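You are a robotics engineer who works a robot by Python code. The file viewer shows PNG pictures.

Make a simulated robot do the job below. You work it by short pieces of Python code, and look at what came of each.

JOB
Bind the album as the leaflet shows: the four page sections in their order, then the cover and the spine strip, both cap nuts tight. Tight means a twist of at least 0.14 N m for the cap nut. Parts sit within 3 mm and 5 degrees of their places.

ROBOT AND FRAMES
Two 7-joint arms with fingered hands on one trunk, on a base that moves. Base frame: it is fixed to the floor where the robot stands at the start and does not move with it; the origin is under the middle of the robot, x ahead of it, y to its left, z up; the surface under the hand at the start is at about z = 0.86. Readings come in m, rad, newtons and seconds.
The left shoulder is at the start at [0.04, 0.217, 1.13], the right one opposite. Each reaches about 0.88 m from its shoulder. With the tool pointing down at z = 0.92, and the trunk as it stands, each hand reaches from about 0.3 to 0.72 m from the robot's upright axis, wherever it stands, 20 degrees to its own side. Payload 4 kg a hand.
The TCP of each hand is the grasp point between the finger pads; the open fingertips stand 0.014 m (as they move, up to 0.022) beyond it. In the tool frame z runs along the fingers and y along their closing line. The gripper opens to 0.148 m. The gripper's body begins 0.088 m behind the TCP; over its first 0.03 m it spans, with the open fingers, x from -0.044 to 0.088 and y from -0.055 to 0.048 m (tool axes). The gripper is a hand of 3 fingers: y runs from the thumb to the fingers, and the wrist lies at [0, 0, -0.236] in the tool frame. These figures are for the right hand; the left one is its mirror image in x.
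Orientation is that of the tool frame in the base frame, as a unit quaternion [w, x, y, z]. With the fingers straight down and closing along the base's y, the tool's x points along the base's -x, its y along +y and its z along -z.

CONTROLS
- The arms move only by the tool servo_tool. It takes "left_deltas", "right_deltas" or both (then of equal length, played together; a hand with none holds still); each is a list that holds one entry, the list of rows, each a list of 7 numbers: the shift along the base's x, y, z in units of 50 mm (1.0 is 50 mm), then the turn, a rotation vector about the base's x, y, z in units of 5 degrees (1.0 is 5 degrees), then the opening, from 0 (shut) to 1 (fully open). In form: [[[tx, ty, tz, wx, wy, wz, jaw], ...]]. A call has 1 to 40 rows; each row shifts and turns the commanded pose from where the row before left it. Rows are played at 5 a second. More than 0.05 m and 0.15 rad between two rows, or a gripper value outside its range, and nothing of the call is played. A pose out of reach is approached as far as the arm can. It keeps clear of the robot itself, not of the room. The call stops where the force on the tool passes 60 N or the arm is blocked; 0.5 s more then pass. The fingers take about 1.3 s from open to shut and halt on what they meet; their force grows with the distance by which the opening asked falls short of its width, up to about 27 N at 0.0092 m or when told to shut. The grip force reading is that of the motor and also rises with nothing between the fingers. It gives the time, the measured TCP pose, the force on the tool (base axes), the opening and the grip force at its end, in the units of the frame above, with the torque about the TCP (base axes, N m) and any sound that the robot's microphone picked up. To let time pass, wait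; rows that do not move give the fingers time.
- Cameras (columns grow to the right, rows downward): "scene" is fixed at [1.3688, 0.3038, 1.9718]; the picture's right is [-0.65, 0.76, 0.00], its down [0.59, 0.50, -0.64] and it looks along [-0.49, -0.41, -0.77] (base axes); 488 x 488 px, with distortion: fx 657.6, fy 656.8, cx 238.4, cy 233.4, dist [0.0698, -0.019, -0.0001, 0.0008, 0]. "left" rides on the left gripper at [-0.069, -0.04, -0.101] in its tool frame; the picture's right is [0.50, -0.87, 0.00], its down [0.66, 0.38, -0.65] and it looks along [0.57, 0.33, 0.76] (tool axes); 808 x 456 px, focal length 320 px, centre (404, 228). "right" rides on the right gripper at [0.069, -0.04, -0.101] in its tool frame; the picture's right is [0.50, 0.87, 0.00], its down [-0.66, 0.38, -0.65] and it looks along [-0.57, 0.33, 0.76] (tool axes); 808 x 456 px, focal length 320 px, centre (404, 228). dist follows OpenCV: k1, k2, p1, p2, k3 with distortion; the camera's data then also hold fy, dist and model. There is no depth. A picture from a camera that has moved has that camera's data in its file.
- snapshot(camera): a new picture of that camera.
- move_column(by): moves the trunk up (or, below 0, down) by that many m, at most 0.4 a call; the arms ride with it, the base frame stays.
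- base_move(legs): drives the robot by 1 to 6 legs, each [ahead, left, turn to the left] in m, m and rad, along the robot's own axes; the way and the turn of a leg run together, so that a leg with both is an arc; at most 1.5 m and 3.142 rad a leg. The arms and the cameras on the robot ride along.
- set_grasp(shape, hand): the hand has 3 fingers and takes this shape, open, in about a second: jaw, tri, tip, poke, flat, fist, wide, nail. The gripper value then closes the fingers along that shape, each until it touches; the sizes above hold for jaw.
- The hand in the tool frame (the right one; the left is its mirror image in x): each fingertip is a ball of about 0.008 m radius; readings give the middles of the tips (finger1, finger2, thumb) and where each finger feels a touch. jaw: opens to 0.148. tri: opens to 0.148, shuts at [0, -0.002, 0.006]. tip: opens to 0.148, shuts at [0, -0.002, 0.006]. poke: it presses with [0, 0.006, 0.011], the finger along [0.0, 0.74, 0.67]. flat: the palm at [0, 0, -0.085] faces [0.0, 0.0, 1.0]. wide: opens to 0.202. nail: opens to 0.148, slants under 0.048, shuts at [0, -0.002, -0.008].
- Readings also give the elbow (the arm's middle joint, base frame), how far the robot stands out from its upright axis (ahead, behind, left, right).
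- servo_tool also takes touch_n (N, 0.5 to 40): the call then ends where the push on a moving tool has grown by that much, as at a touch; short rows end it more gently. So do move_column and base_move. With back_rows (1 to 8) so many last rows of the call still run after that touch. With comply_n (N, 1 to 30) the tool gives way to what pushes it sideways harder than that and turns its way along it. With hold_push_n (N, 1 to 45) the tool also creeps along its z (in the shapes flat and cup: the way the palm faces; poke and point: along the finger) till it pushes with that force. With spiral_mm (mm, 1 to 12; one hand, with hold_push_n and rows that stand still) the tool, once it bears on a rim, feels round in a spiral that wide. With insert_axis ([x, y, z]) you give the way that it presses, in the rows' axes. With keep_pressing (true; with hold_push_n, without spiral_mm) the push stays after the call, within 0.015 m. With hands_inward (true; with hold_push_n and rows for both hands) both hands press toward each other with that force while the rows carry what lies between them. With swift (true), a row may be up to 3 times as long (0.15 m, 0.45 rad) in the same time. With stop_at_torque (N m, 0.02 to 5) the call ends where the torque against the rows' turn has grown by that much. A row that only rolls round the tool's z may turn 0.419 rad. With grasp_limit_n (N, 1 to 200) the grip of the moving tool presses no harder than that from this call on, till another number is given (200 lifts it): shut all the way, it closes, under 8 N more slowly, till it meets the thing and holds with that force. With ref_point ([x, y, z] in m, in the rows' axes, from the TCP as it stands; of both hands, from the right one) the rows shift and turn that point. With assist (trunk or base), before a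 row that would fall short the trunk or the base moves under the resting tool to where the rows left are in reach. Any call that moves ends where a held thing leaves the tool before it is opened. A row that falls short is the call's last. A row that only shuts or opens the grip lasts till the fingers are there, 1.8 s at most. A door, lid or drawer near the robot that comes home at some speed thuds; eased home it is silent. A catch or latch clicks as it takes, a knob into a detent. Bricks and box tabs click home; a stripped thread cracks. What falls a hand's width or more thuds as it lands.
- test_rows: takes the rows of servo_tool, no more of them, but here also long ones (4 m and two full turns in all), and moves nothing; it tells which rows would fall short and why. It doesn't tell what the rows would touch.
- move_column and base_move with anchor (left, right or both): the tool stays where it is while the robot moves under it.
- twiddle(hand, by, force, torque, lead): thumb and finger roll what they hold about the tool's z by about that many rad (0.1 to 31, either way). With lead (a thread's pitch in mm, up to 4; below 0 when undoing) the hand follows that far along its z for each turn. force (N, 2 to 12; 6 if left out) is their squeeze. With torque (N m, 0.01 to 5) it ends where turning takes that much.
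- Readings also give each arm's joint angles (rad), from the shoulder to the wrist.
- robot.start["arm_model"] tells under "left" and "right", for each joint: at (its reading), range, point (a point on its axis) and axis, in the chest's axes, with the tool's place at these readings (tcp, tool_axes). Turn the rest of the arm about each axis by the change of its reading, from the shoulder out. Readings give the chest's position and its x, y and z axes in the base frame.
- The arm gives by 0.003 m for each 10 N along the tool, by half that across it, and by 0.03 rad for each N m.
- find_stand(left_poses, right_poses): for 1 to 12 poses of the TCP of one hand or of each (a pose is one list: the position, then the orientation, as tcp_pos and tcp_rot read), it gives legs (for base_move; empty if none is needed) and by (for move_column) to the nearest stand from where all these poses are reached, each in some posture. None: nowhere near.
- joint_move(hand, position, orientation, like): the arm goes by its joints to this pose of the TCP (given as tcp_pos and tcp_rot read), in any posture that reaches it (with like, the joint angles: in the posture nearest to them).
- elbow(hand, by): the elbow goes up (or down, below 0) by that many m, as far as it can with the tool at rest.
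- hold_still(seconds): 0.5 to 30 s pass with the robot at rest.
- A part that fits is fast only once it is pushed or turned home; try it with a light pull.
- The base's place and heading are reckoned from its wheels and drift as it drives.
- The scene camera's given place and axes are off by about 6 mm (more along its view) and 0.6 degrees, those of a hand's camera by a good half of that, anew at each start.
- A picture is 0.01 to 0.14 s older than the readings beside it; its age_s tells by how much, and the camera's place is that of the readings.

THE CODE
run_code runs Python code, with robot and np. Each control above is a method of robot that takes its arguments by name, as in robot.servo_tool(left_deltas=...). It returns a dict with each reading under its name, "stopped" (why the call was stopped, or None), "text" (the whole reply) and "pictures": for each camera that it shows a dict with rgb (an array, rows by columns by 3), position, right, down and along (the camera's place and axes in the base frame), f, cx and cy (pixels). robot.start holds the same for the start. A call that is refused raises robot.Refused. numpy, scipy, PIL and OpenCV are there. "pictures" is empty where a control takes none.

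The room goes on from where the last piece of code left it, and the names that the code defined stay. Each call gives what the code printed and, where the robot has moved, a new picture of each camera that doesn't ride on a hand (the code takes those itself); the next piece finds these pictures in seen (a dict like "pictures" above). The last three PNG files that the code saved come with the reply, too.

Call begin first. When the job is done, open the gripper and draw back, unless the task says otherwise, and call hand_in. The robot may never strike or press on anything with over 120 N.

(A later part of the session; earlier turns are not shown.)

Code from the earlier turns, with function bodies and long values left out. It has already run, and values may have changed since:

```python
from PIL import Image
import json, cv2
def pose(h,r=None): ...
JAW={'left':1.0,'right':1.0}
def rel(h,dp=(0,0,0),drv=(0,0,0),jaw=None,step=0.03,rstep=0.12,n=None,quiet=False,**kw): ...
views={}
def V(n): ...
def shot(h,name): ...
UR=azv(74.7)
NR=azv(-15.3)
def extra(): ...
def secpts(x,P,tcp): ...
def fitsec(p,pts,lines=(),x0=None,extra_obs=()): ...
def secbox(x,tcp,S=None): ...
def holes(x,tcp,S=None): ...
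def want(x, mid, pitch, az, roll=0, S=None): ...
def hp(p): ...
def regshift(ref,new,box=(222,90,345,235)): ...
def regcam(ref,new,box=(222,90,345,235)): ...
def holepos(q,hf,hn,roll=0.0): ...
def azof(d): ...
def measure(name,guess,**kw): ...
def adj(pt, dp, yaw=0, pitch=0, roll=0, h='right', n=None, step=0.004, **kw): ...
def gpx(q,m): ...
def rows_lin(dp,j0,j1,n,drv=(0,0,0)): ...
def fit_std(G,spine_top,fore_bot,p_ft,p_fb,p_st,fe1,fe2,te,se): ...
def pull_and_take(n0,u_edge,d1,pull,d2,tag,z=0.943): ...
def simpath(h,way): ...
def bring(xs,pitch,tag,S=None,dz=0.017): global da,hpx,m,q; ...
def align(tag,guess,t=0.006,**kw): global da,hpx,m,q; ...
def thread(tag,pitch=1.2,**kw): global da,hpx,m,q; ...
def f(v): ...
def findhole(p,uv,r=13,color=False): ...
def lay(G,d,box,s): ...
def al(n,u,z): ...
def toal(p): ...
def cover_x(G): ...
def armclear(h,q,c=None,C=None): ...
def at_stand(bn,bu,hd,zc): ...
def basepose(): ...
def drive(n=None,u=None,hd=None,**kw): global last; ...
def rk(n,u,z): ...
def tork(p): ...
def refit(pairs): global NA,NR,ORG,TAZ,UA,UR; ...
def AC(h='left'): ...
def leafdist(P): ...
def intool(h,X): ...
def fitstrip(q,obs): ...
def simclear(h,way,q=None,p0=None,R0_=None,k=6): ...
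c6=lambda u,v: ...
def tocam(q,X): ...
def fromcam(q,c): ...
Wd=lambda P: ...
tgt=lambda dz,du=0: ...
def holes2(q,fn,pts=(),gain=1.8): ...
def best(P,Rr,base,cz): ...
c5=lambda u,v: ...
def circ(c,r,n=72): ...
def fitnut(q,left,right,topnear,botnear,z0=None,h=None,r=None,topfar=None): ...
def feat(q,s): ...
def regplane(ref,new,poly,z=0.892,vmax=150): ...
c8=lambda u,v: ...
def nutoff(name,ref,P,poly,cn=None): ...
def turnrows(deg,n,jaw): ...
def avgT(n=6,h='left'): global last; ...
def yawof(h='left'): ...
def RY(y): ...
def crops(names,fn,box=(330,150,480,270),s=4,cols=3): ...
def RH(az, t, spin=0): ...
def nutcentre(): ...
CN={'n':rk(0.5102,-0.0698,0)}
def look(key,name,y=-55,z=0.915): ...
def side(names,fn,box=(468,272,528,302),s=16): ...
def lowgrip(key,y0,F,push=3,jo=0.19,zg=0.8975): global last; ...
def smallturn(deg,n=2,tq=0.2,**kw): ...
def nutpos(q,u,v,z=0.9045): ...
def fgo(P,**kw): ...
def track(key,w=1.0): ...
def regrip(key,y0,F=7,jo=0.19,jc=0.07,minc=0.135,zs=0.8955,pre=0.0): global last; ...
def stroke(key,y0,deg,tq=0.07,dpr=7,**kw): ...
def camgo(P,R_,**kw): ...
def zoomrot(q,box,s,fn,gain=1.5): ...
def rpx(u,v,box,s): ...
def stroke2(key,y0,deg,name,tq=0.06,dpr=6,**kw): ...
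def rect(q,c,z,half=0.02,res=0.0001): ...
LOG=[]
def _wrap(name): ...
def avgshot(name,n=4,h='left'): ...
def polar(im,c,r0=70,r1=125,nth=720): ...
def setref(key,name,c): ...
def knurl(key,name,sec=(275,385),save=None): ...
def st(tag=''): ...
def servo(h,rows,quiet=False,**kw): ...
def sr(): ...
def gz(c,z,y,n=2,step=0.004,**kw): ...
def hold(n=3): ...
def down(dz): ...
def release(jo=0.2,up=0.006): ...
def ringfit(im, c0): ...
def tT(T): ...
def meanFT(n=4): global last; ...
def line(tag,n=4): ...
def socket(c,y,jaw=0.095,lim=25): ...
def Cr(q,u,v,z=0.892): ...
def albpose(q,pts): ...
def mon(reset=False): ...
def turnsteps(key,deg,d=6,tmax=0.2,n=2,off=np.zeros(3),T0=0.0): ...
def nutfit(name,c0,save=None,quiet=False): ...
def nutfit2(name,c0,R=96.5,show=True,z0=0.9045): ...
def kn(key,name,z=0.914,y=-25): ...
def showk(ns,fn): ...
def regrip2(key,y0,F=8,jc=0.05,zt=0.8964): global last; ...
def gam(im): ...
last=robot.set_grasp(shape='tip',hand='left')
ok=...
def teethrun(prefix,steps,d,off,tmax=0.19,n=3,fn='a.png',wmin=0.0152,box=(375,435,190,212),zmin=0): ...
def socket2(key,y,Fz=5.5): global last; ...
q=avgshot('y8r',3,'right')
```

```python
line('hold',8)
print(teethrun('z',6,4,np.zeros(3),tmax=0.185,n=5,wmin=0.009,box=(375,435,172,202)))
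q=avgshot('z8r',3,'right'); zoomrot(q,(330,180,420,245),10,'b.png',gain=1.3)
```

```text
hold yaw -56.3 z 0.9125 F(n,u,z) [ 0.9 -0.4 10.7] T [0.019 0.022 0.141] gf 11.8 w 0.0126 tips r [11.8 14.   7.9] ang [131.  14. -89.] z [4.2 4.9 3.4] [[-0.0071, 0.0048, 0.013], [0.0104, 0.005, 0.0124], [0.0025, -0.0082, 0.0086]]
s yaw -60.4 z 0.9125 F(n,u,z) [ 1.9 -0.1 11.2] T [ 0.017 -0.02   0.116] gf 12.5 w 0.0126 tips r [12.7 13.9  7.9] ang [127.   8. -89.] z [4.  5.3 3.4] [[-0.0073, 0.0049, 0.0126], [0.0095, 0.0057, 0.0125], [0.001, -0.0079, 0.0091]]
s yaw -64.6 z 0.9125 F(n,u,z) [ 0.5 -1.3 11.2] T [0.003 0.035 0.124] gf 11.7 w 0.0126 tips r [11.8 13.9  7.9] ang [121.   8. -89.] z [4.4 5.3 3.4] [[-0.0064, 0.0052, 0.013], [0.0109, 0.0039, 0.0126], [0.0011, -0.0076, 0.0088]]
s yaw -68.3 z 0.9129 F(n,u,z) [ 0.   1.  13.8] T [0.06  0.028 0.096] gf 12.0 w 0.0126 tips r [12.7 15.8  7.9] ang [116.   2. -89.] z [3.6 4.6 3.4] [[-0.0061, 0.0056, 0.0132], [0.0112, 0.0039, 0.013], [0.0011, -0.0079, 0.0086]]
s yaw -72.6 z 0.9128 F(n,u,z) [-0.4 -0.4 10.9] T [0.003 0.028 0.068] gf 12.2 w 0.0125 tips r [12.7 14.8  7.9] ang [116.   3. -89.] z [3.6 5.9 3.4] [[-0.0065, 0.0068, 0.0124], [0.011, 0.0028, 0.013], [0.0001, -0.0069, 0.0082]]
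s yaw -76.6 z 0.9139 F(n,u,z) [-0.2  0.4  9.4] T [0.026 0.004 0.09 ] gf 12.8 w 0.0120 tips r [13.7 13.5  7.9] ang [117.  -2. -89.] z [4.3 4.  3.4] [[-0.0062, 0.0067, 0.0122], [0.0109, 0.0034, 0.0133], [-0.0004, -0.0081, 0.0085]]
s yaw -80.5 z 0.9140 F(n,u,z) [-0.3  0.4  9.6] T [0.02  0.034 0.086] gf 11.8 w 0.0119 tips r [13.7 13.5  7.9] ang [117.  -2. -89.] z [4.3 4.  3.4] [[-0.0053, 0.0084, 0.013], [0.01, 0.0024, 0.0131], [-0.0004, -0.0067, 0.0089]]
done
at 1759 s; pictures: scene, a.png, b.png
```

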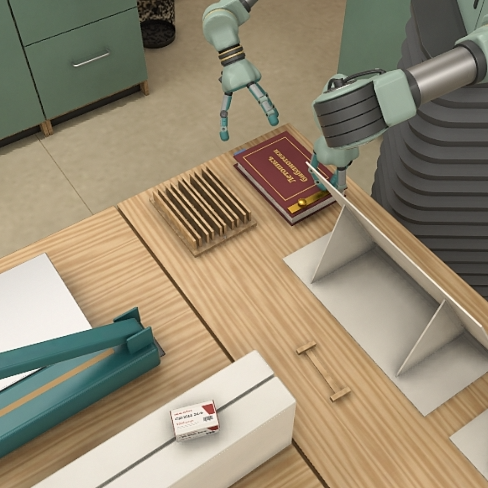

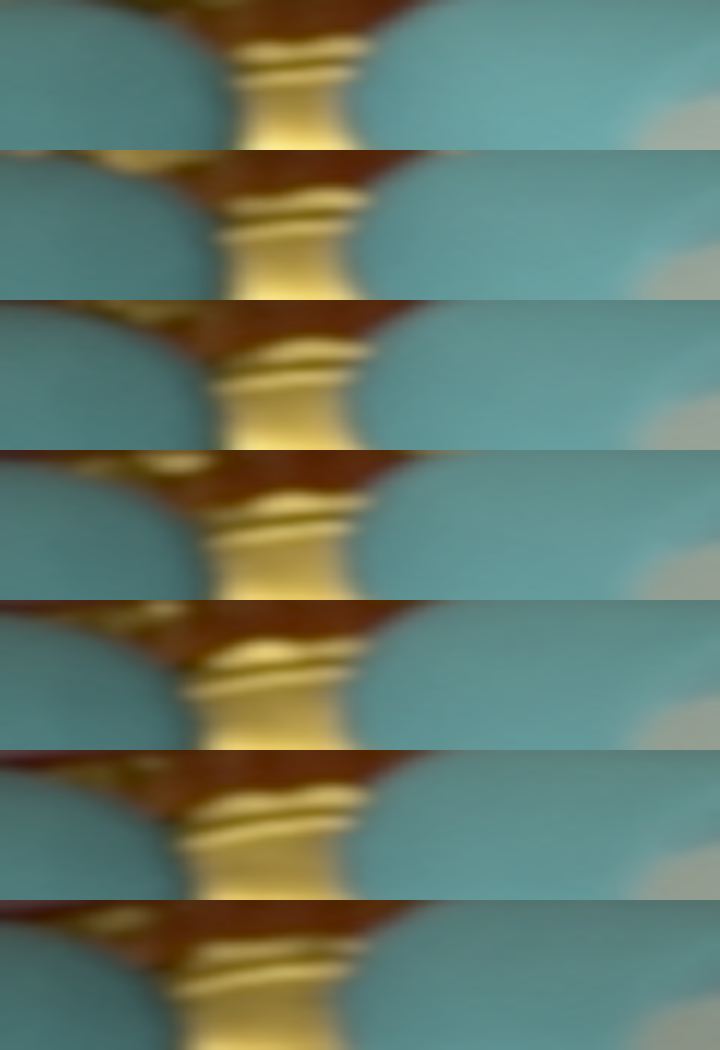

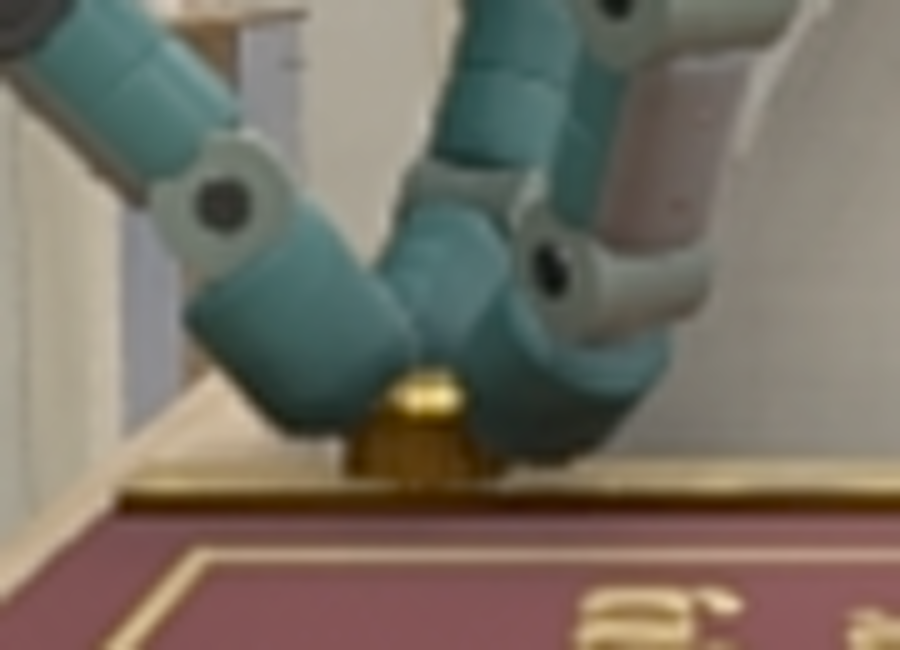

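```python
servo('left',[[0,0,0.004/0.05/2,0,0,1.0,JAW['left']]]*2,quiet=True)
release(jo=0.2,up=0.004); pa=kn('n','n9',z=0.928); mon(True)
def rimgrip(key,y,S=8,Fz=22):
    global last
    gz(CN[key],0.927,y,n=1,step=0.004)
    if armclear('left',np.array(last['left_joint angles']))[0]<0.135: last=robot.elbow(hand='left',by=0.04)
    servo('left',[[0,0,0,0,0,0,0.075]]*3,quiet=True,grasp_limit_n=S)
    gz(CN[key],0.921,y,n=4,step=0.003); print('xy err',np.round(tT(pose('left')[0]-CN[key])[:2]*1e3,1))
    for k in range(8):
        down(0.0018); F=last['left_mean force']
        if F[2]>6 or pose('left')[0][2]<0.9125 or last['stopped']: break
    line('on rim',1)
    servo('left',[[0,0,0,0,0,0,j] for j in (0.05,0.025,0.025,0.025,0.025)],quiet=True); F,T=line('squeeze',1)
    for k in range(8):
        m=mon()
        if np.abs(m).max()>8: print('ANOMALY',m); release(); return False
        if F[2]>Fz or pose('left')[0][2]<0.9105: break
        down(0.0017); F,T=line('down',1)
    return True
if rimgrip('n',-10): print(teethrun('aa',8,5,np.zeros(3),tmax=0.19,n=3,wmin=0,box=(375,435,170,200),zmin=0.9105))
```

```text
n9 phase 12.5 amp 18.6 pos [ 0.5235 -0.0731]
xy err [-0.  0.]
on rim yaw -10.5 z 0.9158 F(n,u,z) [-1.   0.9  7.9] T [ 0.044 -0.007  0.02 ] gf 0.1 w 0.0112 tips r [14.5 14.2 14. ] ang [147.  31. -90.] z [6.1 6.4 5.9] [[-0.0083, 0.0048, 0.0111], [0.01, 0.0055, 0.0117], [-0.0014, -0.0094, 0.0125]]
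squeeze yaw -10.5 z 0.9158 F(n,u,z) [-0.8  1.9  8. ] T [-0.016  0.016  0.01 ] gf 4.8 w 0.0114 tips r [12.5 11.7  9. ] ang [151.  29. -86.] z [5.4 4.9 4.1] [[-0.0075, 0.0049, 0.0102], [0.0066, 0.005, 0.0113], [0.0001, -0.0076, 0.0094]]
down yaw -10.5 z 0.9157 F(n,u,z) [-0.7  2.8 10.9] T [ 0.038  0.012 -0.06 ] gf 4.2 w 0.0114 tips r [11.7 11.7  9. ] ang [148.  29. -86.] z [4.7 4.9 4.1] [[-0.0082, 0.0043, 0.0119], [0.0078, 0.0052, 0.0103], [-0.0001, -0.007, 0.0098]]
down yaw -10.5 z 0.9148 F(n,u,z) [-1.9  3.1 15.9] T [ 0.032 -0.    -0.02 ] gf 5.2 w 0.0117 tips r [11.7 12.8  9.1] ang [148.  33. -95.] z [4.7 4.8 3.2] [[-0.0074, 0.005, 0.0116], [0.0086, 0.0047, 0.0113], [-0.0002, -0.007, 0.0098]]
down yaw -10.5 z 0.9143 F(n,u,z) [-0.7  3.3 19.9] T [ 0.076  0.025 -0.05 ] gf 7.9 w 0.0125 tips r [12.1 12.8  9.1] ang [144.  33. -95.] z [4.8 4.8 3.2] [[-0.0074, 0.0052, 0.01], [0.0086, 0.0061, 0.0123], [-0.0004, -0.007, 0.0104]]
down yaw -10.5 z 0.9143 F(n,u,z) [-2.1  3.7 26.1] T [ 0.054  0.06  -0.01 ] gf 7.5 w 0.0127 tips r [12.1 12.8  9.1] ang [144.  33. -95.] z [4.8 4.8 3.2] [[-0.0083, 0.0068, 0.0112], [0.0092, 0.0056, 0.0122], [-0.0004, -0.0069, 0.0105]]
s yaw -15.2 z 0.9152 F(n,u,z) [-1.1  3.7 21.7] T [0.066 0.099 0.023] gf 7.8 w 0.0127 tips r [12.1 12.8  9.1] ang [144.  33. -95.] z [4.8 4.8 3.2] [[-0.0072, 0.0062, 0.0106], [0.01, 0.0052, 0.0117], [0.0007, -0.0071, 0.0092]]
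s yaw -20.3 z 0.9152 F(n,u,z) [-1.   1.5 20.5] T [0.008 0.083 0.04 ] gf 7.9 w 0.0125 tips r [11.2 12.9  9.1] ang [144.  23. -95.] z [4.1 4.7 3.2] [[-0.0062, 0.0058, 0.0106], [0.01, 0.0036, 0.0127], [-0.0004, -0.0068, 0.0103]]
s yaw -24.8 z 0.9153 F(n,u,z) [ 0.5  0.4 20.8] T [0.021 0.066 0.107] gf 8.2 w 0.0123 tips r [11.5 13.   9.1] ang [135.  18. -95.] z [3.4 4.6 3.2] [[-0.0065, 0.0053, 0.0112], [0.0095, 0.0058, 0.013], [0.0014, -0.0076, 0.0095]]
s yaw -29.9 z 0.9147 F(n,u,z) [ 1.2  1.8 21. ] T [0.057 0.05  0.117] gf 7.7 w 0.0123 tips r [11.5 13.7  9.1] ang [135.  18. -95.] z [3.4 5.3 3.2] [[-0.0065, 0.0062, 0.0108], [0.0097, 0.0062, 0.0138], [0.0014, -0.0068, 0.0091]]
s yaw -35.0 z 0.9146 F(n,u,z) [ 0.6  0.9 23.3] T [0.042 0.098 0.1  ] gf 7.4 w 0.0124 tips r [12.3 14.1  9.1] ang [131.  16. -95.] z [3.7 4.8 3.2] [[-0.0066, 0.006, 0.011], [0.0101, 0.006, 0.0131], [0.0013, -0.0066, 0.0097]]
s yaw -40.1 z 0.9145 F(n,u,z) [-0.1  0.5 22.7] T [0.048 0.11  0.103] gf 8.2 w 0.0124 tips r [12.3 15.2  9.1] ang [131.  14. -95.] z [3.7 4.6 3.2] [[-0.0061, 0.0066, 0.0104], [0.0108, 0.0048, 0.0125], [0.0017, -0.0075, 0.0103]]
s yaw -44.9 z 0.9147 F(n,u,z) [-0.7  1.2 20.7] T [0.067 0.074 0.07 ] gf 8.0 w 0.0123 tips r [12.3 15.2  9.1] ang [131.  14. -95.] z [3.7 4.6 3.2] [[-0.0053, 0.0064, 0.0105], [0.0114, 0.005, 0.0129], [-0.0003, -0.0073, 0.0103]]
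s yaw -50.2 z 0.9146 F(n,u,z) [-0.7 -0.9 20.3] T [0.016 0.058 0.083] gf 7.7 w 0.0124 tips r [12.6 15.9  9.1] ang [132.   8. -95.] z [3.4 5.9 3.2] [[-0.0054, 0.0072, 0.0104], [0.0105, 0.0036, 0.0134], [-0.0005, -0.0066, 0.0101]]
done
at 1802 s; pictures: scene, a.png
```

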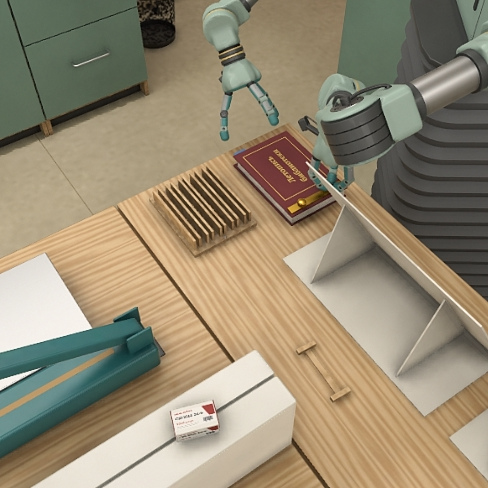

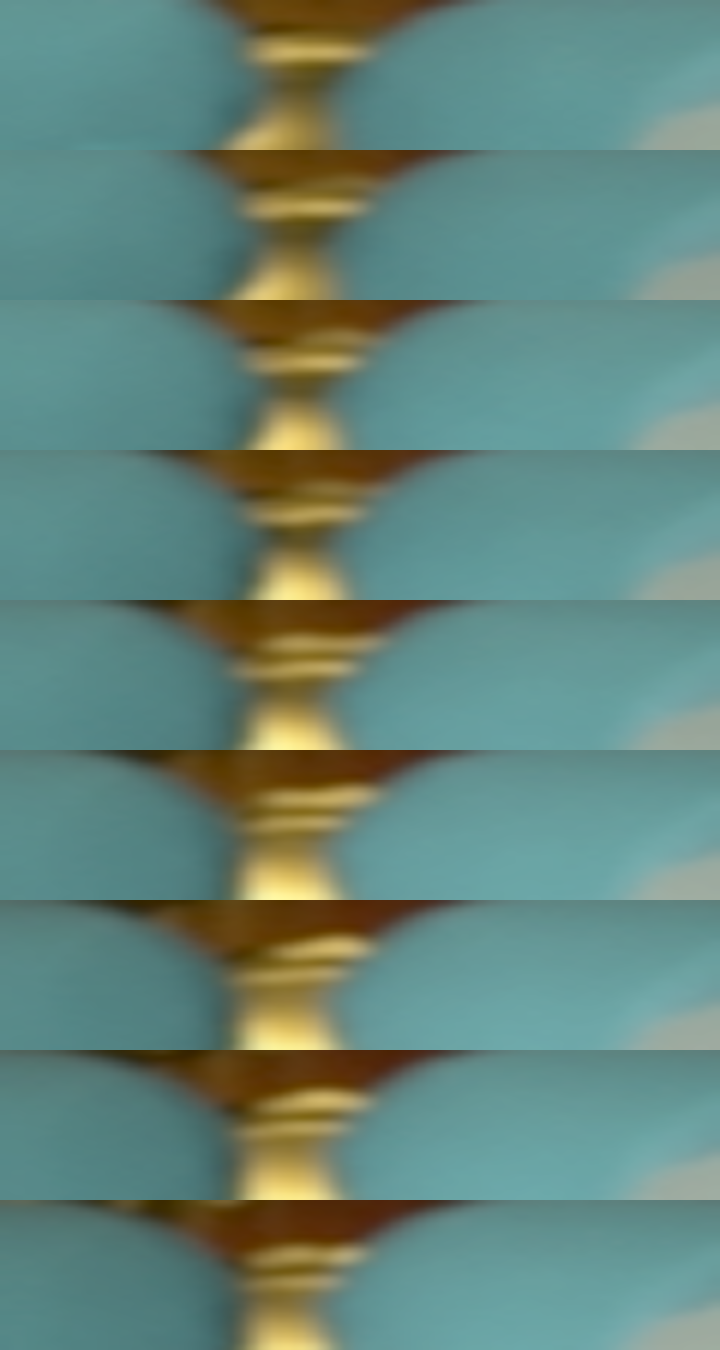

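```python
servo('left',[[0,0,0.006/0.05/2,0,0,1.0,JAW['left']]]*2,quiet=True)
release(jo=0.2,up=0.004); pa=kn('n','n10',z=0.928)
def albaz(name,c):
    q=V(name); res=0.0002; im=rect(q,c,0.892,half=0.09,res=res).astype(float)
    red=(im[...,0]>im[...,1]*1.35)&(im[...,2]>im[...,1]*0.9)&(im[...,0]>40)
    yel=(im[...,0]>150)&(im[...,1]>im[...,2]*1.25)&(im[...,1]>im[...,0]*0.65)
    pts=[]
    for y in range(20,880,3):
        xs=np.where(yel[y,540:720])[0]+540
        if 3<=len(xs)<=16 and xs[-1]-xs[0]<16 and red[y,xs[0]-12] and red[y,min(xs[-1]+12,899)]: pts.append((y,xs.mean()))
    pts=np.array(pts); 
    for it in range(4):
        p=np.polyfit(pts[:,0],pts[:,1],1); r=pts[:,1]-np.polyval(p,pts[:,0]); pts=pts[np.abs(r)<max(1.5,2*r.std())]
    return np.degrees(np.arctan(p[0])),len(pts)
for nme in ['n0','n1','n2','n3','n4','n5','n6','n7','n8','n9','n10']:
    ph,pos,v=nutfit2(nme,rk(0.523,-0.074,0),show=False)
    try: az,k=albaz(nme,pos)
    except Exception as e: az,k=np.nan,0
    print(nme,'phase %.1f az %.1f (%d) rel %.1f'%(ph,az,k,(ph+az)%18))
for nme in ['p0','k0','k1','k2']:
    ph,pos,v=nutfit2(nme,rk(0.582,-0.077,0),show=False)
    try: az,k=albaz(nme,pos)
    except Exception as e: az,k=np.nan,0
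    print(nme,'phase %.1f az %.1f (%d) rel %.1f'%(ph,az,k,(ph+az)%18))
```

```text
n10 phase 16.0 amp 16.7 pos [ 0.5236 -0.075 ]
n0 phase 15.6 az 2.1 (123) rel 17.8
n1 phase 5.8 az 1.1 (130) rel 6.9
n2 phase 5.7 az 1.2 (128) rel 6.9
n3 phase 4.6 az 1.2 (126) rel 5.8
n4 phase 8.5 az 1.1 (120) rel 9.6
n5 phase 10.0 az 1.3 (127) rel 11.3
n6 phase 8.6 az 1.4 (121) rel 10.0
n7 phase 7.3 az 1.3 (122) rel 8.6
n8 phase 9.5 az 1.7 (126) rel 11.2
n9 phase 12.7 az 0.6 (125) rel 13.4
n10 phase 16.0 az 0.7 (121) rel 16.6
p0 phase 17.5 az 5.6 (131) rel 5.1
k0 phase 16.0 az 6.6 (142) rel 4.6
k1 phase 17.9 az 6.6 (146) rel 6.5
k2 phase 15.7 az 7.4 (143) rel 5.1
at 1807 s; pictures: scene
```

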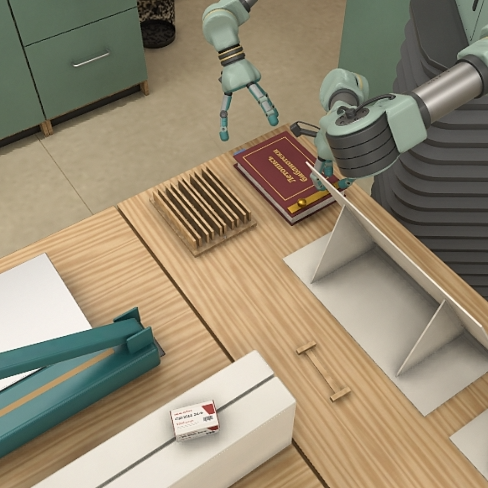

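```python
def kn2(key,name,z):
    ph=kn(key,name,z=z); az,k=albaz(name,CN[key]); print('   az %.1f rel %.1f'%(az,(ph+az)%18)); return (ph+az)%18
mon(True)
if rimgrip('n',-10,S=12,Fz=17):
    servo('left',hold(4),grasp_limit_n=22,quiet=True); line('22N',2); print(mon())
    print(teethrun('bb',8,5,np.zeros(3),tmax=0.19,n=3,wmin=0,box=(375,435,170,200),zmin=0.9095))
q=avgshot('z8r',3,'right'); zoomrot(q,(330,180,420,245),10,'b.png',gain=1.3)
```

```text
xy err [-0.  0.]
on rim yaw -9.9 z 0.9167 F(n,u,z) [-1.   1.7  7.2] T [0.061 0.072 0.04 ] gf 0.0 w 0.0116 tips r [11.9 13.4 13.6] ang [147.  30. -90.] z [5.9 6.4 6.1] [[-0.0083, 0.0058, 0.0121], [0.0086, 0.0062, 0.0127], None]
squeeze yaw -9.9 z 0.9162 F(n,u,z) [0.  2.5 7.6] T [ 0.054 -0.004  0.01 ] gf 5.0 w 0.0109 tips r [11.5 11.8  9.1] ang [152.  30. -89.] z [4.7 4.6 3. ] [[-0.0066, 0.0039, 0.0111], [0.0082, 0.0035, 0.0114], [0.0004, -0.0074, 0.011]]
down yaw -9.9 z 0.9161 F(n,u,z) [-1.   4.1 11.5] T [ 0.086  0.028 -0.01 ] gf 5.6 w 0.0110 tips r [11.5 13.2  9.1] ang [152.  28. -89.] z [4.7 5.1 3. ] [[-0.0074, 0.0037, 0.0106], [0.0084, 0.0037, 0.0109], [0.0001, -0.008, 0.0114]]
down yaw -9.9 z 0.9159 F(n,u,z) [-1.2  4.1 14.4] T [ 0.051  0.038 -0.02 ] gf 5.1 w 0.0115 tips r [11.8 13.2  9.2] ang [152.  28. -96.] z [5.7 5.1 3.2] [[-0.0069, 0.0035, 0.0113], [0.0084, 0.0047, 0.0109], [0.0004, -0.0085, 0.0105]]
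down yaw -9.9 z 0.9155 F(n,u,z) [-0.9  4.8 19.4] T [ 0.095  0.031 -0.01 ] gf 4.8 w 0.0114 tips r [11.8 13.2  9.2] ang [152.  28. -96.] z [5.7 5.1 3.2] [[-0.007, 0.0035, 0.0109], [0.0078, 0.0053, 0.011], [-0.0003, -0.0077, 0.01]]
22N yaw -9.9 z 0.9155 F(n,u,z) [-1.1  4.8 19. ] T [ 0.059  0.014 -0.015] gf 5.4 w 0.0114 tips r [11.8 13.2  9.2] ang [152.  28. -96.] z [5.7 5.1 3.2] [[-0.0077, 0.0042, 0.011], [0.008, 0.005, 0.0113], [0.0002, -0.0077, 0.0102]]
[2 2]
s yaw -14.9 z 0.9152 F(n,u,z) [-0.1  3.4 18.8] T [0.065 0.07  0.007] gf 17.6 w 0.0120 tips r [11.7 12.3  7.6] ang [144.  28. -92.] z [4.4 4.7 2.7] [[-0.0073, 0.0061, 0.0123], [0.01, 0.0047, 0.0135], [-0.0003, -0.0079, 0.0104]]
s yaw -19.8 z 0.9158 F(n,u,z) [ 0.8  1.7 16.4] T [0.073 0.087 0.04 ] gf 22.4 w 0.0116 tips r [11.  13.1  7.6] ang [138.  20. -92.] z [5.  6.  2.7] [[-0.0055, 0.006, 0.012], [0.0096, 0.0039, 0.0146], [0.0005, -0.0079, 0.0107]]
s yaw -24.5 z 0.9158 F(n,u,z) [ 1.5  1.8 18.7] T [0.079 0.113 0.047] gf 21.8 w 0.0116 tips r [11.2 12.5  7.6] ang [134.  23. -92.] z [4.3 6.4 2.7] [[-0.0067, 0.0063, 0.0115], [0.011, 0.0043, 0.0143], [-0.0003, -0.008, 0.0107]]
s yaw -29.8 z 0.9157 F(n,u,z) [ 0.   1.8 16.8] T [0.077 0.088 0.147] gf 21.8 w 0.0114 tips r [10.6 13.8  7.6] ang [130.  16. -92.] z [4.7 5.9 2.7] [[-0.0067, 0.0044, 0.0124], [0.0104, 0.0054, 0.0138], [0.0018, -0.0074, 0.0112]]
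s yaw -34.6 z 0.9157 F(n,u,z) [ 1.1  0.5 16.3] T [0.038 0.044 0.133] gf 22.0 w 0.0114 tips r [10.6 13.8  7.6] ang [130.  16. -92.] z [4.7 5.9 2.7] [[-0.0066, 0.0053, 0.0117], [0.0095, 0.006, 0.0141], [0.0023, -0.0079, 0.0102]]
s yaw -39.5 z 0.9157 F(n,u,z) [ 0.6  1.  16.4] T [0.113 0.093 0.187] gf 21.5 w 0.0114 tips r [10.6 13.8  7.6] ang [130.  16. -92.] z [4.7 5.9 2.7] [[-0.0067, 0.0048, 0.0124], [0.0102, 0.0054, 0.0136], [0.0026, -0.0079, 0.0112]]
s yaw -44.7 z 0.9157 F(n,u,z) [ 0.1 -0.1 15.8] T [0.048 0.089 0.167] gf 21.8 w 0.0114 tips r [10.6 13.8  7.6] ang [130.  16. -92.] z [4.7 5.9 2.7] [[-0.0057, 0.0046, 0.0117], [0.0104, 0.0068, 0.014], [0.0037, -0.0082, 0.0114]]
s yaw -49.4 z 0.9154 F(n,u,z) [ 1.2  0.8 16.5] T [0.114 0.048 0.197] gf 22.3 w 0.0114 tips r [10.6 13.8  7.6] ang [130.  16. -92.] z [4.7 5.9 2.7] [[-0.0063, 0.0049, 0.0117], [0.0102, 0.0064, 0.0134], [0.0034, -0.0073, 0.0103]]
torque
at 1843 s; pictures: scene, a.png, b.png
```

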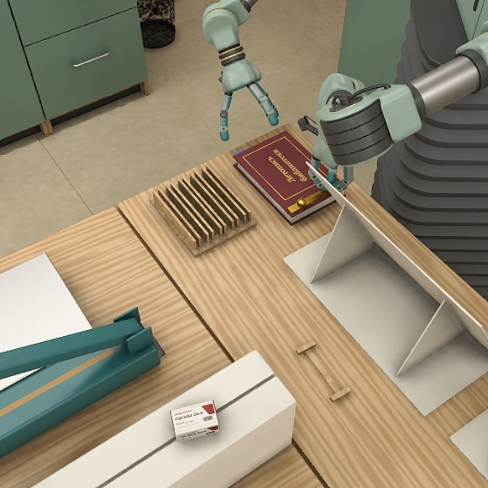

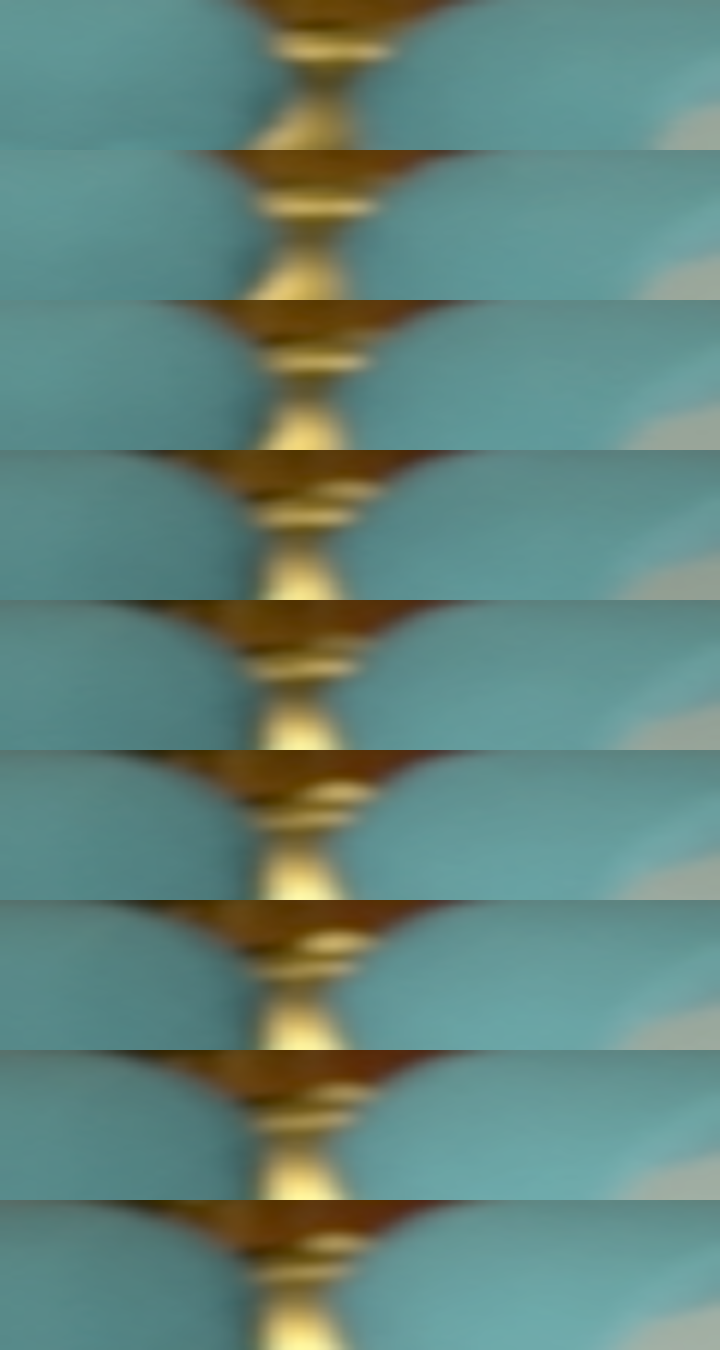

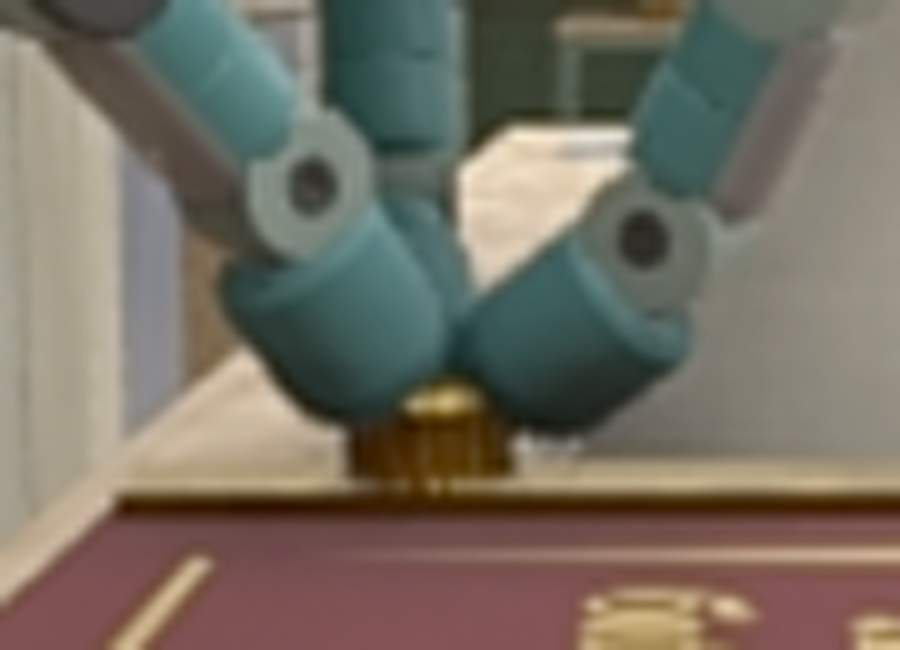

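```python
line('hold',10)
print(teethrun('cc',2,3.5,np.zeros(3),tmax=0.215,n=8,wmin=0,box=(375,435,170,200),zmin=0.9095)); print(LOG)
```

```text
hold yaw -49.4 z 0.9155 F(n,u,z) [ 1.1  0.9 16.5] T [0.1   0.04  0.198] gf 21.8 w 0.0114 tips r [10.6 13.8  7.6] ang [130.  16. -92.] z [4.7 5.9 2.7] [[-0.006, 0.0054, 0.0125], [0.0102, 0.0071, 0.0142], [0.0031, -0.0071, 0.0112]]
s yaw -53.0 z 0.9154 F(n,u,z) [-0.3  1.6 18.8] T [0.143 0.089 0.22 ] gf 21.8 w 0.0113 tips r [10.6 13.8  7.6] ang [130.  16. -92.] z [4.7 5.9 2.7] [[-0.0064, 0.0059, 0.0123], [0.0096, 0.0059, 0.0144], [0.0027, -0.0078, 0.0112]]
torque
[]
at 1853 s; pictures: scene, a.png
```

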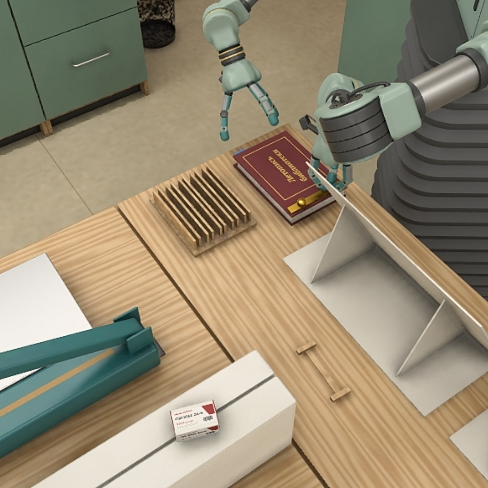

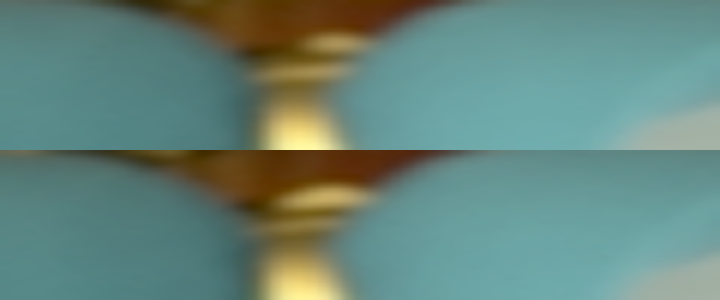

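```python
def letgo():
    servo('left',[[0,0,0.04,0,0,0,0.06],[0,0,0.04,0,0,0,0.11],[0,0,0.04,0,0,0,0.16],[0,0,0.04,0,0,0,0.2],[0,0,0.04,0,0,0,0.2]],quiet=True)
    for i in range(2):
        if last['left_width']<0.026: servo('left',[[0,0,0.02,0,0,0,0.2]]*3,quiet=True)
    print('let go: z %.4f w %.4f'%(pose('left')[0][2],last['left_width']),last['left_force'])
letgo(); print(mon())
rn=kn2('n','n11',0.928)
az,_=albaz('n11',CN['n']); CN['f']=CN['n']+0.079*(np.cos(np.radians(az))*NR+np.sin(np.radians(az))*UR); print(tork(CN['f']))
gz(CN['n'],0.94,-25,n=1,step=0.008); gz(CN['f'],0.94,-25,n=1,step=0.015); AC()
if armclear('left',np.array(last['left_joint angles']))[0]<0.14: last=robot.elbow(hand='left',by=0.04)
rf=kn2('f','f20',0.928); AC(); showk(['n11','f20'],'a.png')
q=shot('right','f20r'); Image.fromarray(q['rgb'][::-1,::-1]).save('b.png')
```

```text
let go: z 0.9192 w 0.0304 [-0.2, 0.2, 0.1]
[0 1]
n11 phase 3.1 amp 18.1 pos [ 0.5231 -0.0747]
   az 0.7 rel 3.8
[ 0.6006 -0.0747  0.    ]
clear [0.172 0.098 0.069] tcp [ 0.6027 -0.0719  0.9404] [1.517, 0.761, -2.021, 2.056, -2.25, 1.377, -0.421] elbow [0.6663 0.1714 1.2963]
f20 phase 15.6 amp 13.7 pos [ 0.6039 -0.0736]
   az 1.1 rel 16.7
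clear [0.163 0.091 0.071] tcp [ 0.6007 -0.0754  0.928 ] [1.487, 0.75, -2.021, 2.039, -2.267, 1.36, -0.403] elbow [0.6702 0.1703 1.2885]
at 1862 s; pictures: scene, a.png, b.png
```

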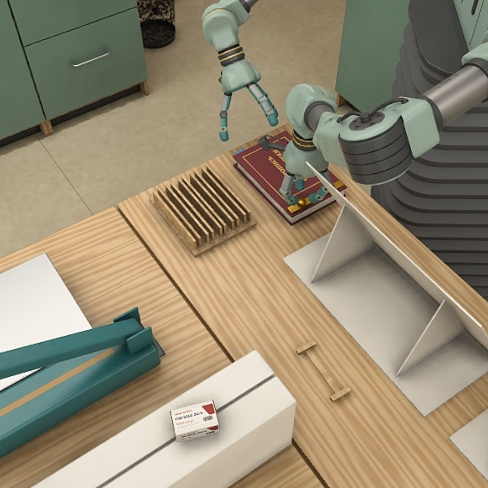

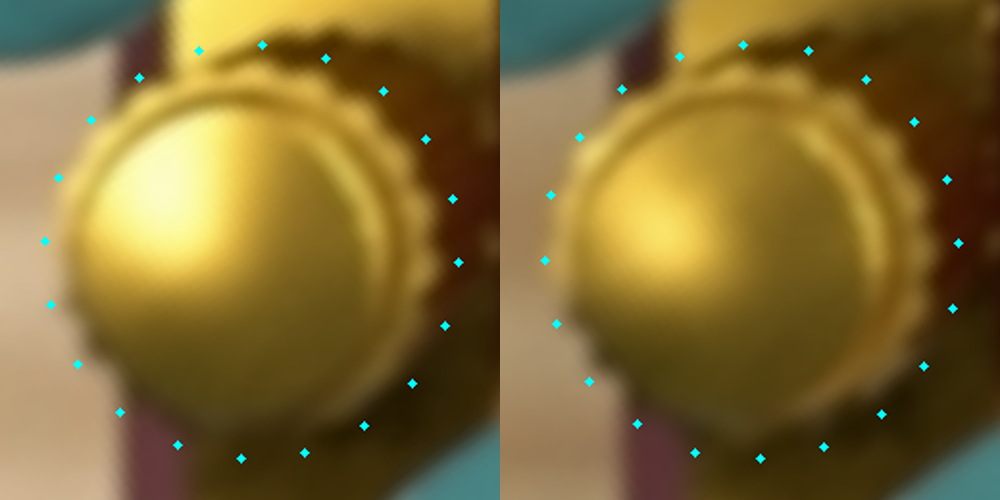

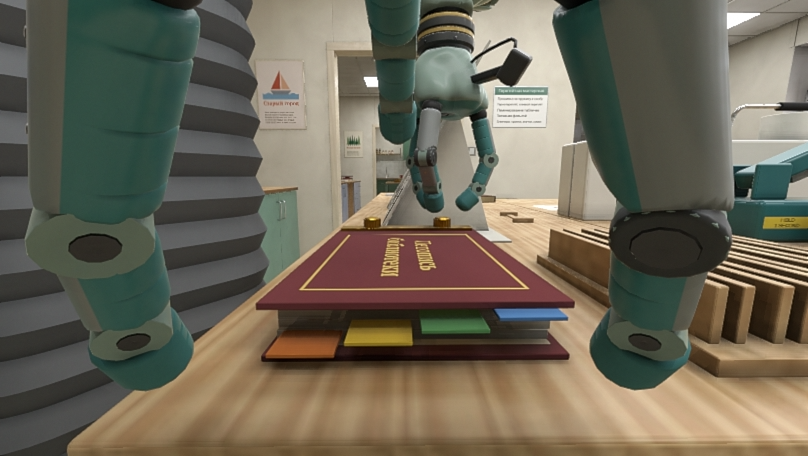

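```python
mon(True)
if rimgrip('f',-10,S=12,Fz=15):
    servo('left',hold(4),grasp_limit_n=22,quiet=True); line('22N',1); print(mon())
    print(teethrun('dd',12,7,np.zeros(3),tmax=0.175,n=3,wmin=0,box=(375,435,170,192),zmin=0.9095)); AC()
q=avgshot('z8r',3,'right'); zoomrot(q,(400,180,490,245),10,'b.png',gain=1.3)
```

```text
xy err [ 0. -0.]
on rim yaw -10.1 z 0.9185 F(n,u,z) [0.9 0.9 8. ] T [ 0.073  0.066 -0.01 ] gf 0.1 w 0.0107 tips r [13.9 13.1 12.2] ang [150.  29. -91.] z [5.7 4.3 6.4] [None, [0.0101, 0.0053, 0.0143], None]
squeeze yaw -10.0 z 0.9175 F(n,u,z) [0.2 2.3 6.9] T [ 0.044 -0.038  0.01 ] gf 5.1 w 0.0099 tips r [10.8 11.   8. ] ang [151.  26. -94.] z [5.3 3.9 4.4] [[-0.0087, 0.0037, 0.0128], [0.0082, 0.0053, 0.0137], [0.0009, -0.0083, 0.0132]]
down yaw -10.0 z 0.9174 F(n,u,z) [-0.2  2.9  8.4] T [0.01  0.003 0.   ] gf 4.7 w 0.0100 tips r [10.8 11.   8. ] ang [151.  26. -94.] z [5.3 3.9 4.4] [[-0.0077, 0.0039, 0.0133], [0.0071, 0.005, 0.0126], [0.0013, -0.0082, 0.0122]]
down yaw -10.1 z 0.9175 F(n,u,z) [-1.8  4.3 14. ] T [0.114 0.037 0.02 ] gf 5.3 w 0.0106 tips r [10.8 12.1  8. ] ang [151.  29. -94.] z [5.3 3.8 4.4] [[-0.0085, 0.0045, 0.0132], [0.009, 0.0048, 0.0122], [0.0016, -0.0087, 0.0134]]
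down yaw -10.0 z 0.9172 F(n,u,z) [-0.6  5.2 17.9] T [0.098 0.053 0.03 ] gf 12.2 w 0.0110 tips r [10.8 12.1  7.9] ang [151.  29. -86.] z [5.3 3.8 3. ] [[-0.0078, 0.0036, 0.0124], [0.0094, 0.0045, 0.013], [0.0013, -0.008, 0.0116]]
22N yaw -10.0 z 0.9172 F(n,u,z) [-1.3  4.6 17.6] T [0.13  0.053 0.   ] gf 21.1 w 0.0110 tips r [11.8 12.1  6.9] ang [154.  29. -91.] z [4.6 3.8 3.6] [[-0.0087, 0.0043, 0.0128], [0.0084, 0.0048, 0.0126], [0.0013, -0.0082, 0.0124]]
[1 2]
s yaw -16.4 z 0.9172 F(n,u,z) [-2.7  4.4 18.6] T [0.101 0.089 0.023] gf 21.7 w 0.0110 tips r [11.3 12.1  6.9] ang [152.  29. -91.] z [5.5 3.8 3.6] [[-0.0085, 0.0042, 0.0134], [0.0078, 0.0056, 0.0132], [0.0003, -0.0077, 0.0121]]
s yaw -23.8 z 0.9172 F(n,u,z) [-3.   3.6 17.7] T [0.081 0.117 0.043] gf 21.3 w 0.0110 tips r [10.3 12.1  6.9] ang [150.  29. -91.] z [5.5 3.8 3.6] [[-0.0077, 0.0044, 0.0131], [0.008, 0.0045, 0.0124], [0.001, -0.0071, 0.0116]]
s yaw -30.7 z 0.9179 F(n,u,z) [-0.4  3.6 18.4] T [0.102 0.054 0.03 ] gf 21.3 w 0.0110 tips r [10.9 12.1  6.9] ang [155.  29. -91.] z [5.3 3.8 3.6] [[-0.008, 0.0041, 0.0122], [0.0077, 0.0047, 0.0126], [0.0014, -0.0083, 0.0121]]
s yaw -37.7 z 0.9179 F(n,u,z) [-1.6  2.  17.7] T [0.086 0.059 0.05 ] gf 21.2 w 0.0110 tips r [11.  12.1  6.9] ang [153.  29. -91.] z [4.8 3.8 3.6] [[-0.008, 0.0041, 0.0128], [0.0078, 0.0051, 0.0124], [0.0005, -0.0083, 0.0125]]
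s yaw -44.5 z 0.9179 F(n,u,z) [-1.   3.5 18.4] T [0.125 0.069 0.02 ] gf 21.1 w 0.0110 tips r [11.2 12.1  6.9] ang [150.  29. -91.] z [4.7 3.8 3.6] [[-0.008, 0.0038, 0.013], [0.0083, 0.0049, 0.0127], [0.0002, -0.0082, 0.0121]]
s yaw -51.4 z 0.9179 F(n,u,z) [-1.1  3.  18. ] T [0.131 0.092 0.043] gf 21.0 w 0.0110 tips r [11.3 12.1  6.9] ang [150.  29. -91.] z [4.8 3.8 3.6] [[-0.0085, 0.0041, 0.0133], [0.0079, 0.0048, 0.0121], [0.0008, -0.0079, 0.0122]]
s yaw -58.6 z 0.9179 F(n,u,z) [-0.7  3.2 16.2] T [0.13  0.063 0.037] gf 21.0 w 0.0110 tips r [11.3 12.1  6.9] ang [150.  29. -91.] z [4.8 3.8 3.6] [[-0.0083, 0.0044, 0.0127], [0.0085, 0.0045, 0.0122], [0.0007, -0.0083, 0.012]]
s yaw -65.5 z 0.9180 F(n,u,z) [ 0.6  2.  15.4] T [0.125 0.026 0.07 ] gf 21.5 w 0.0110 tips r [11.3 12.1  6.9] ang [150.  29. -91.] z [4.8 3.8 3.6] [[-0.0086, 0.0044, 0.0126], [0.0076, 0.0053, 0.0137], [0.0006, -0.0075, 0.0125]]
s yaw -72.6 z 0.9179 F(n,u,z) [-1.4  2.  17.9] T [0.124 0.114 0.067] gf 21.3 w 0.0110 tips r [ 9.7 12.1  8.6] ang [150.  25. -89.] z [5.6 4.5 2.9] [[-0.007, 0.0037, 0.0128], [0.0092, 0.005, 0.0133], [0.0007, -0.008, 0.012]]
s yaw -79.5 z 0.9181 F(n,u,z) [-0.5  2.2 16. ] T [0.16  0.069 0.053] gf 20.3 w 0.0106 tips r [10.6 12.1  8.6] ang [143.  25. -89.] z [4.9 4.5 2.9] [[-0.0065, 0.0056, 0.0133], [0.0088, 0.0037, 0.0131], [0.0012, -0.0077, 0.0119]]
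s yaw -86.6 z 0.9180 F(n,u,z) [-1.1  2.5 17.4] T [0.088 0.032 0.043] gf 5.1 w 0.0111 tips r [ 8.7 11.9  9.1] ang [144.  16. -94.] z [4.3 4.1 3.9] [[-0.0055, 0.0036, 0.012], [0.0086, 0.0038, 0.0128], [0.0018, -0.0092, 0.0136]]
s yaw -93.4 z 0.9180 F(n,u,z) [-1.1  1.5 18.1] T [0.072 0.027 0.063] gf 4.8 w 0.0110 tips r [ 8.7 11.9  9.1] ang [144.  16. -94.] z [4.3 4.1 3.9] [[-0.0051, 0.0034, 0.0132], [0.0087, 0.0046, 0.0138], [0.0024, -0.0105, 0.0135]]
done
clear [0.191 0.089 0.073] tcp [ 0.6024 -0.0763  0.918 ] [1.621, 0.675, -2.243, 2.018, -2.166, 1.15, -1.487] elbow [0.6697 0.1447 1.316 ]
at 1907 s; pictures: scene, a.png, b.png
```

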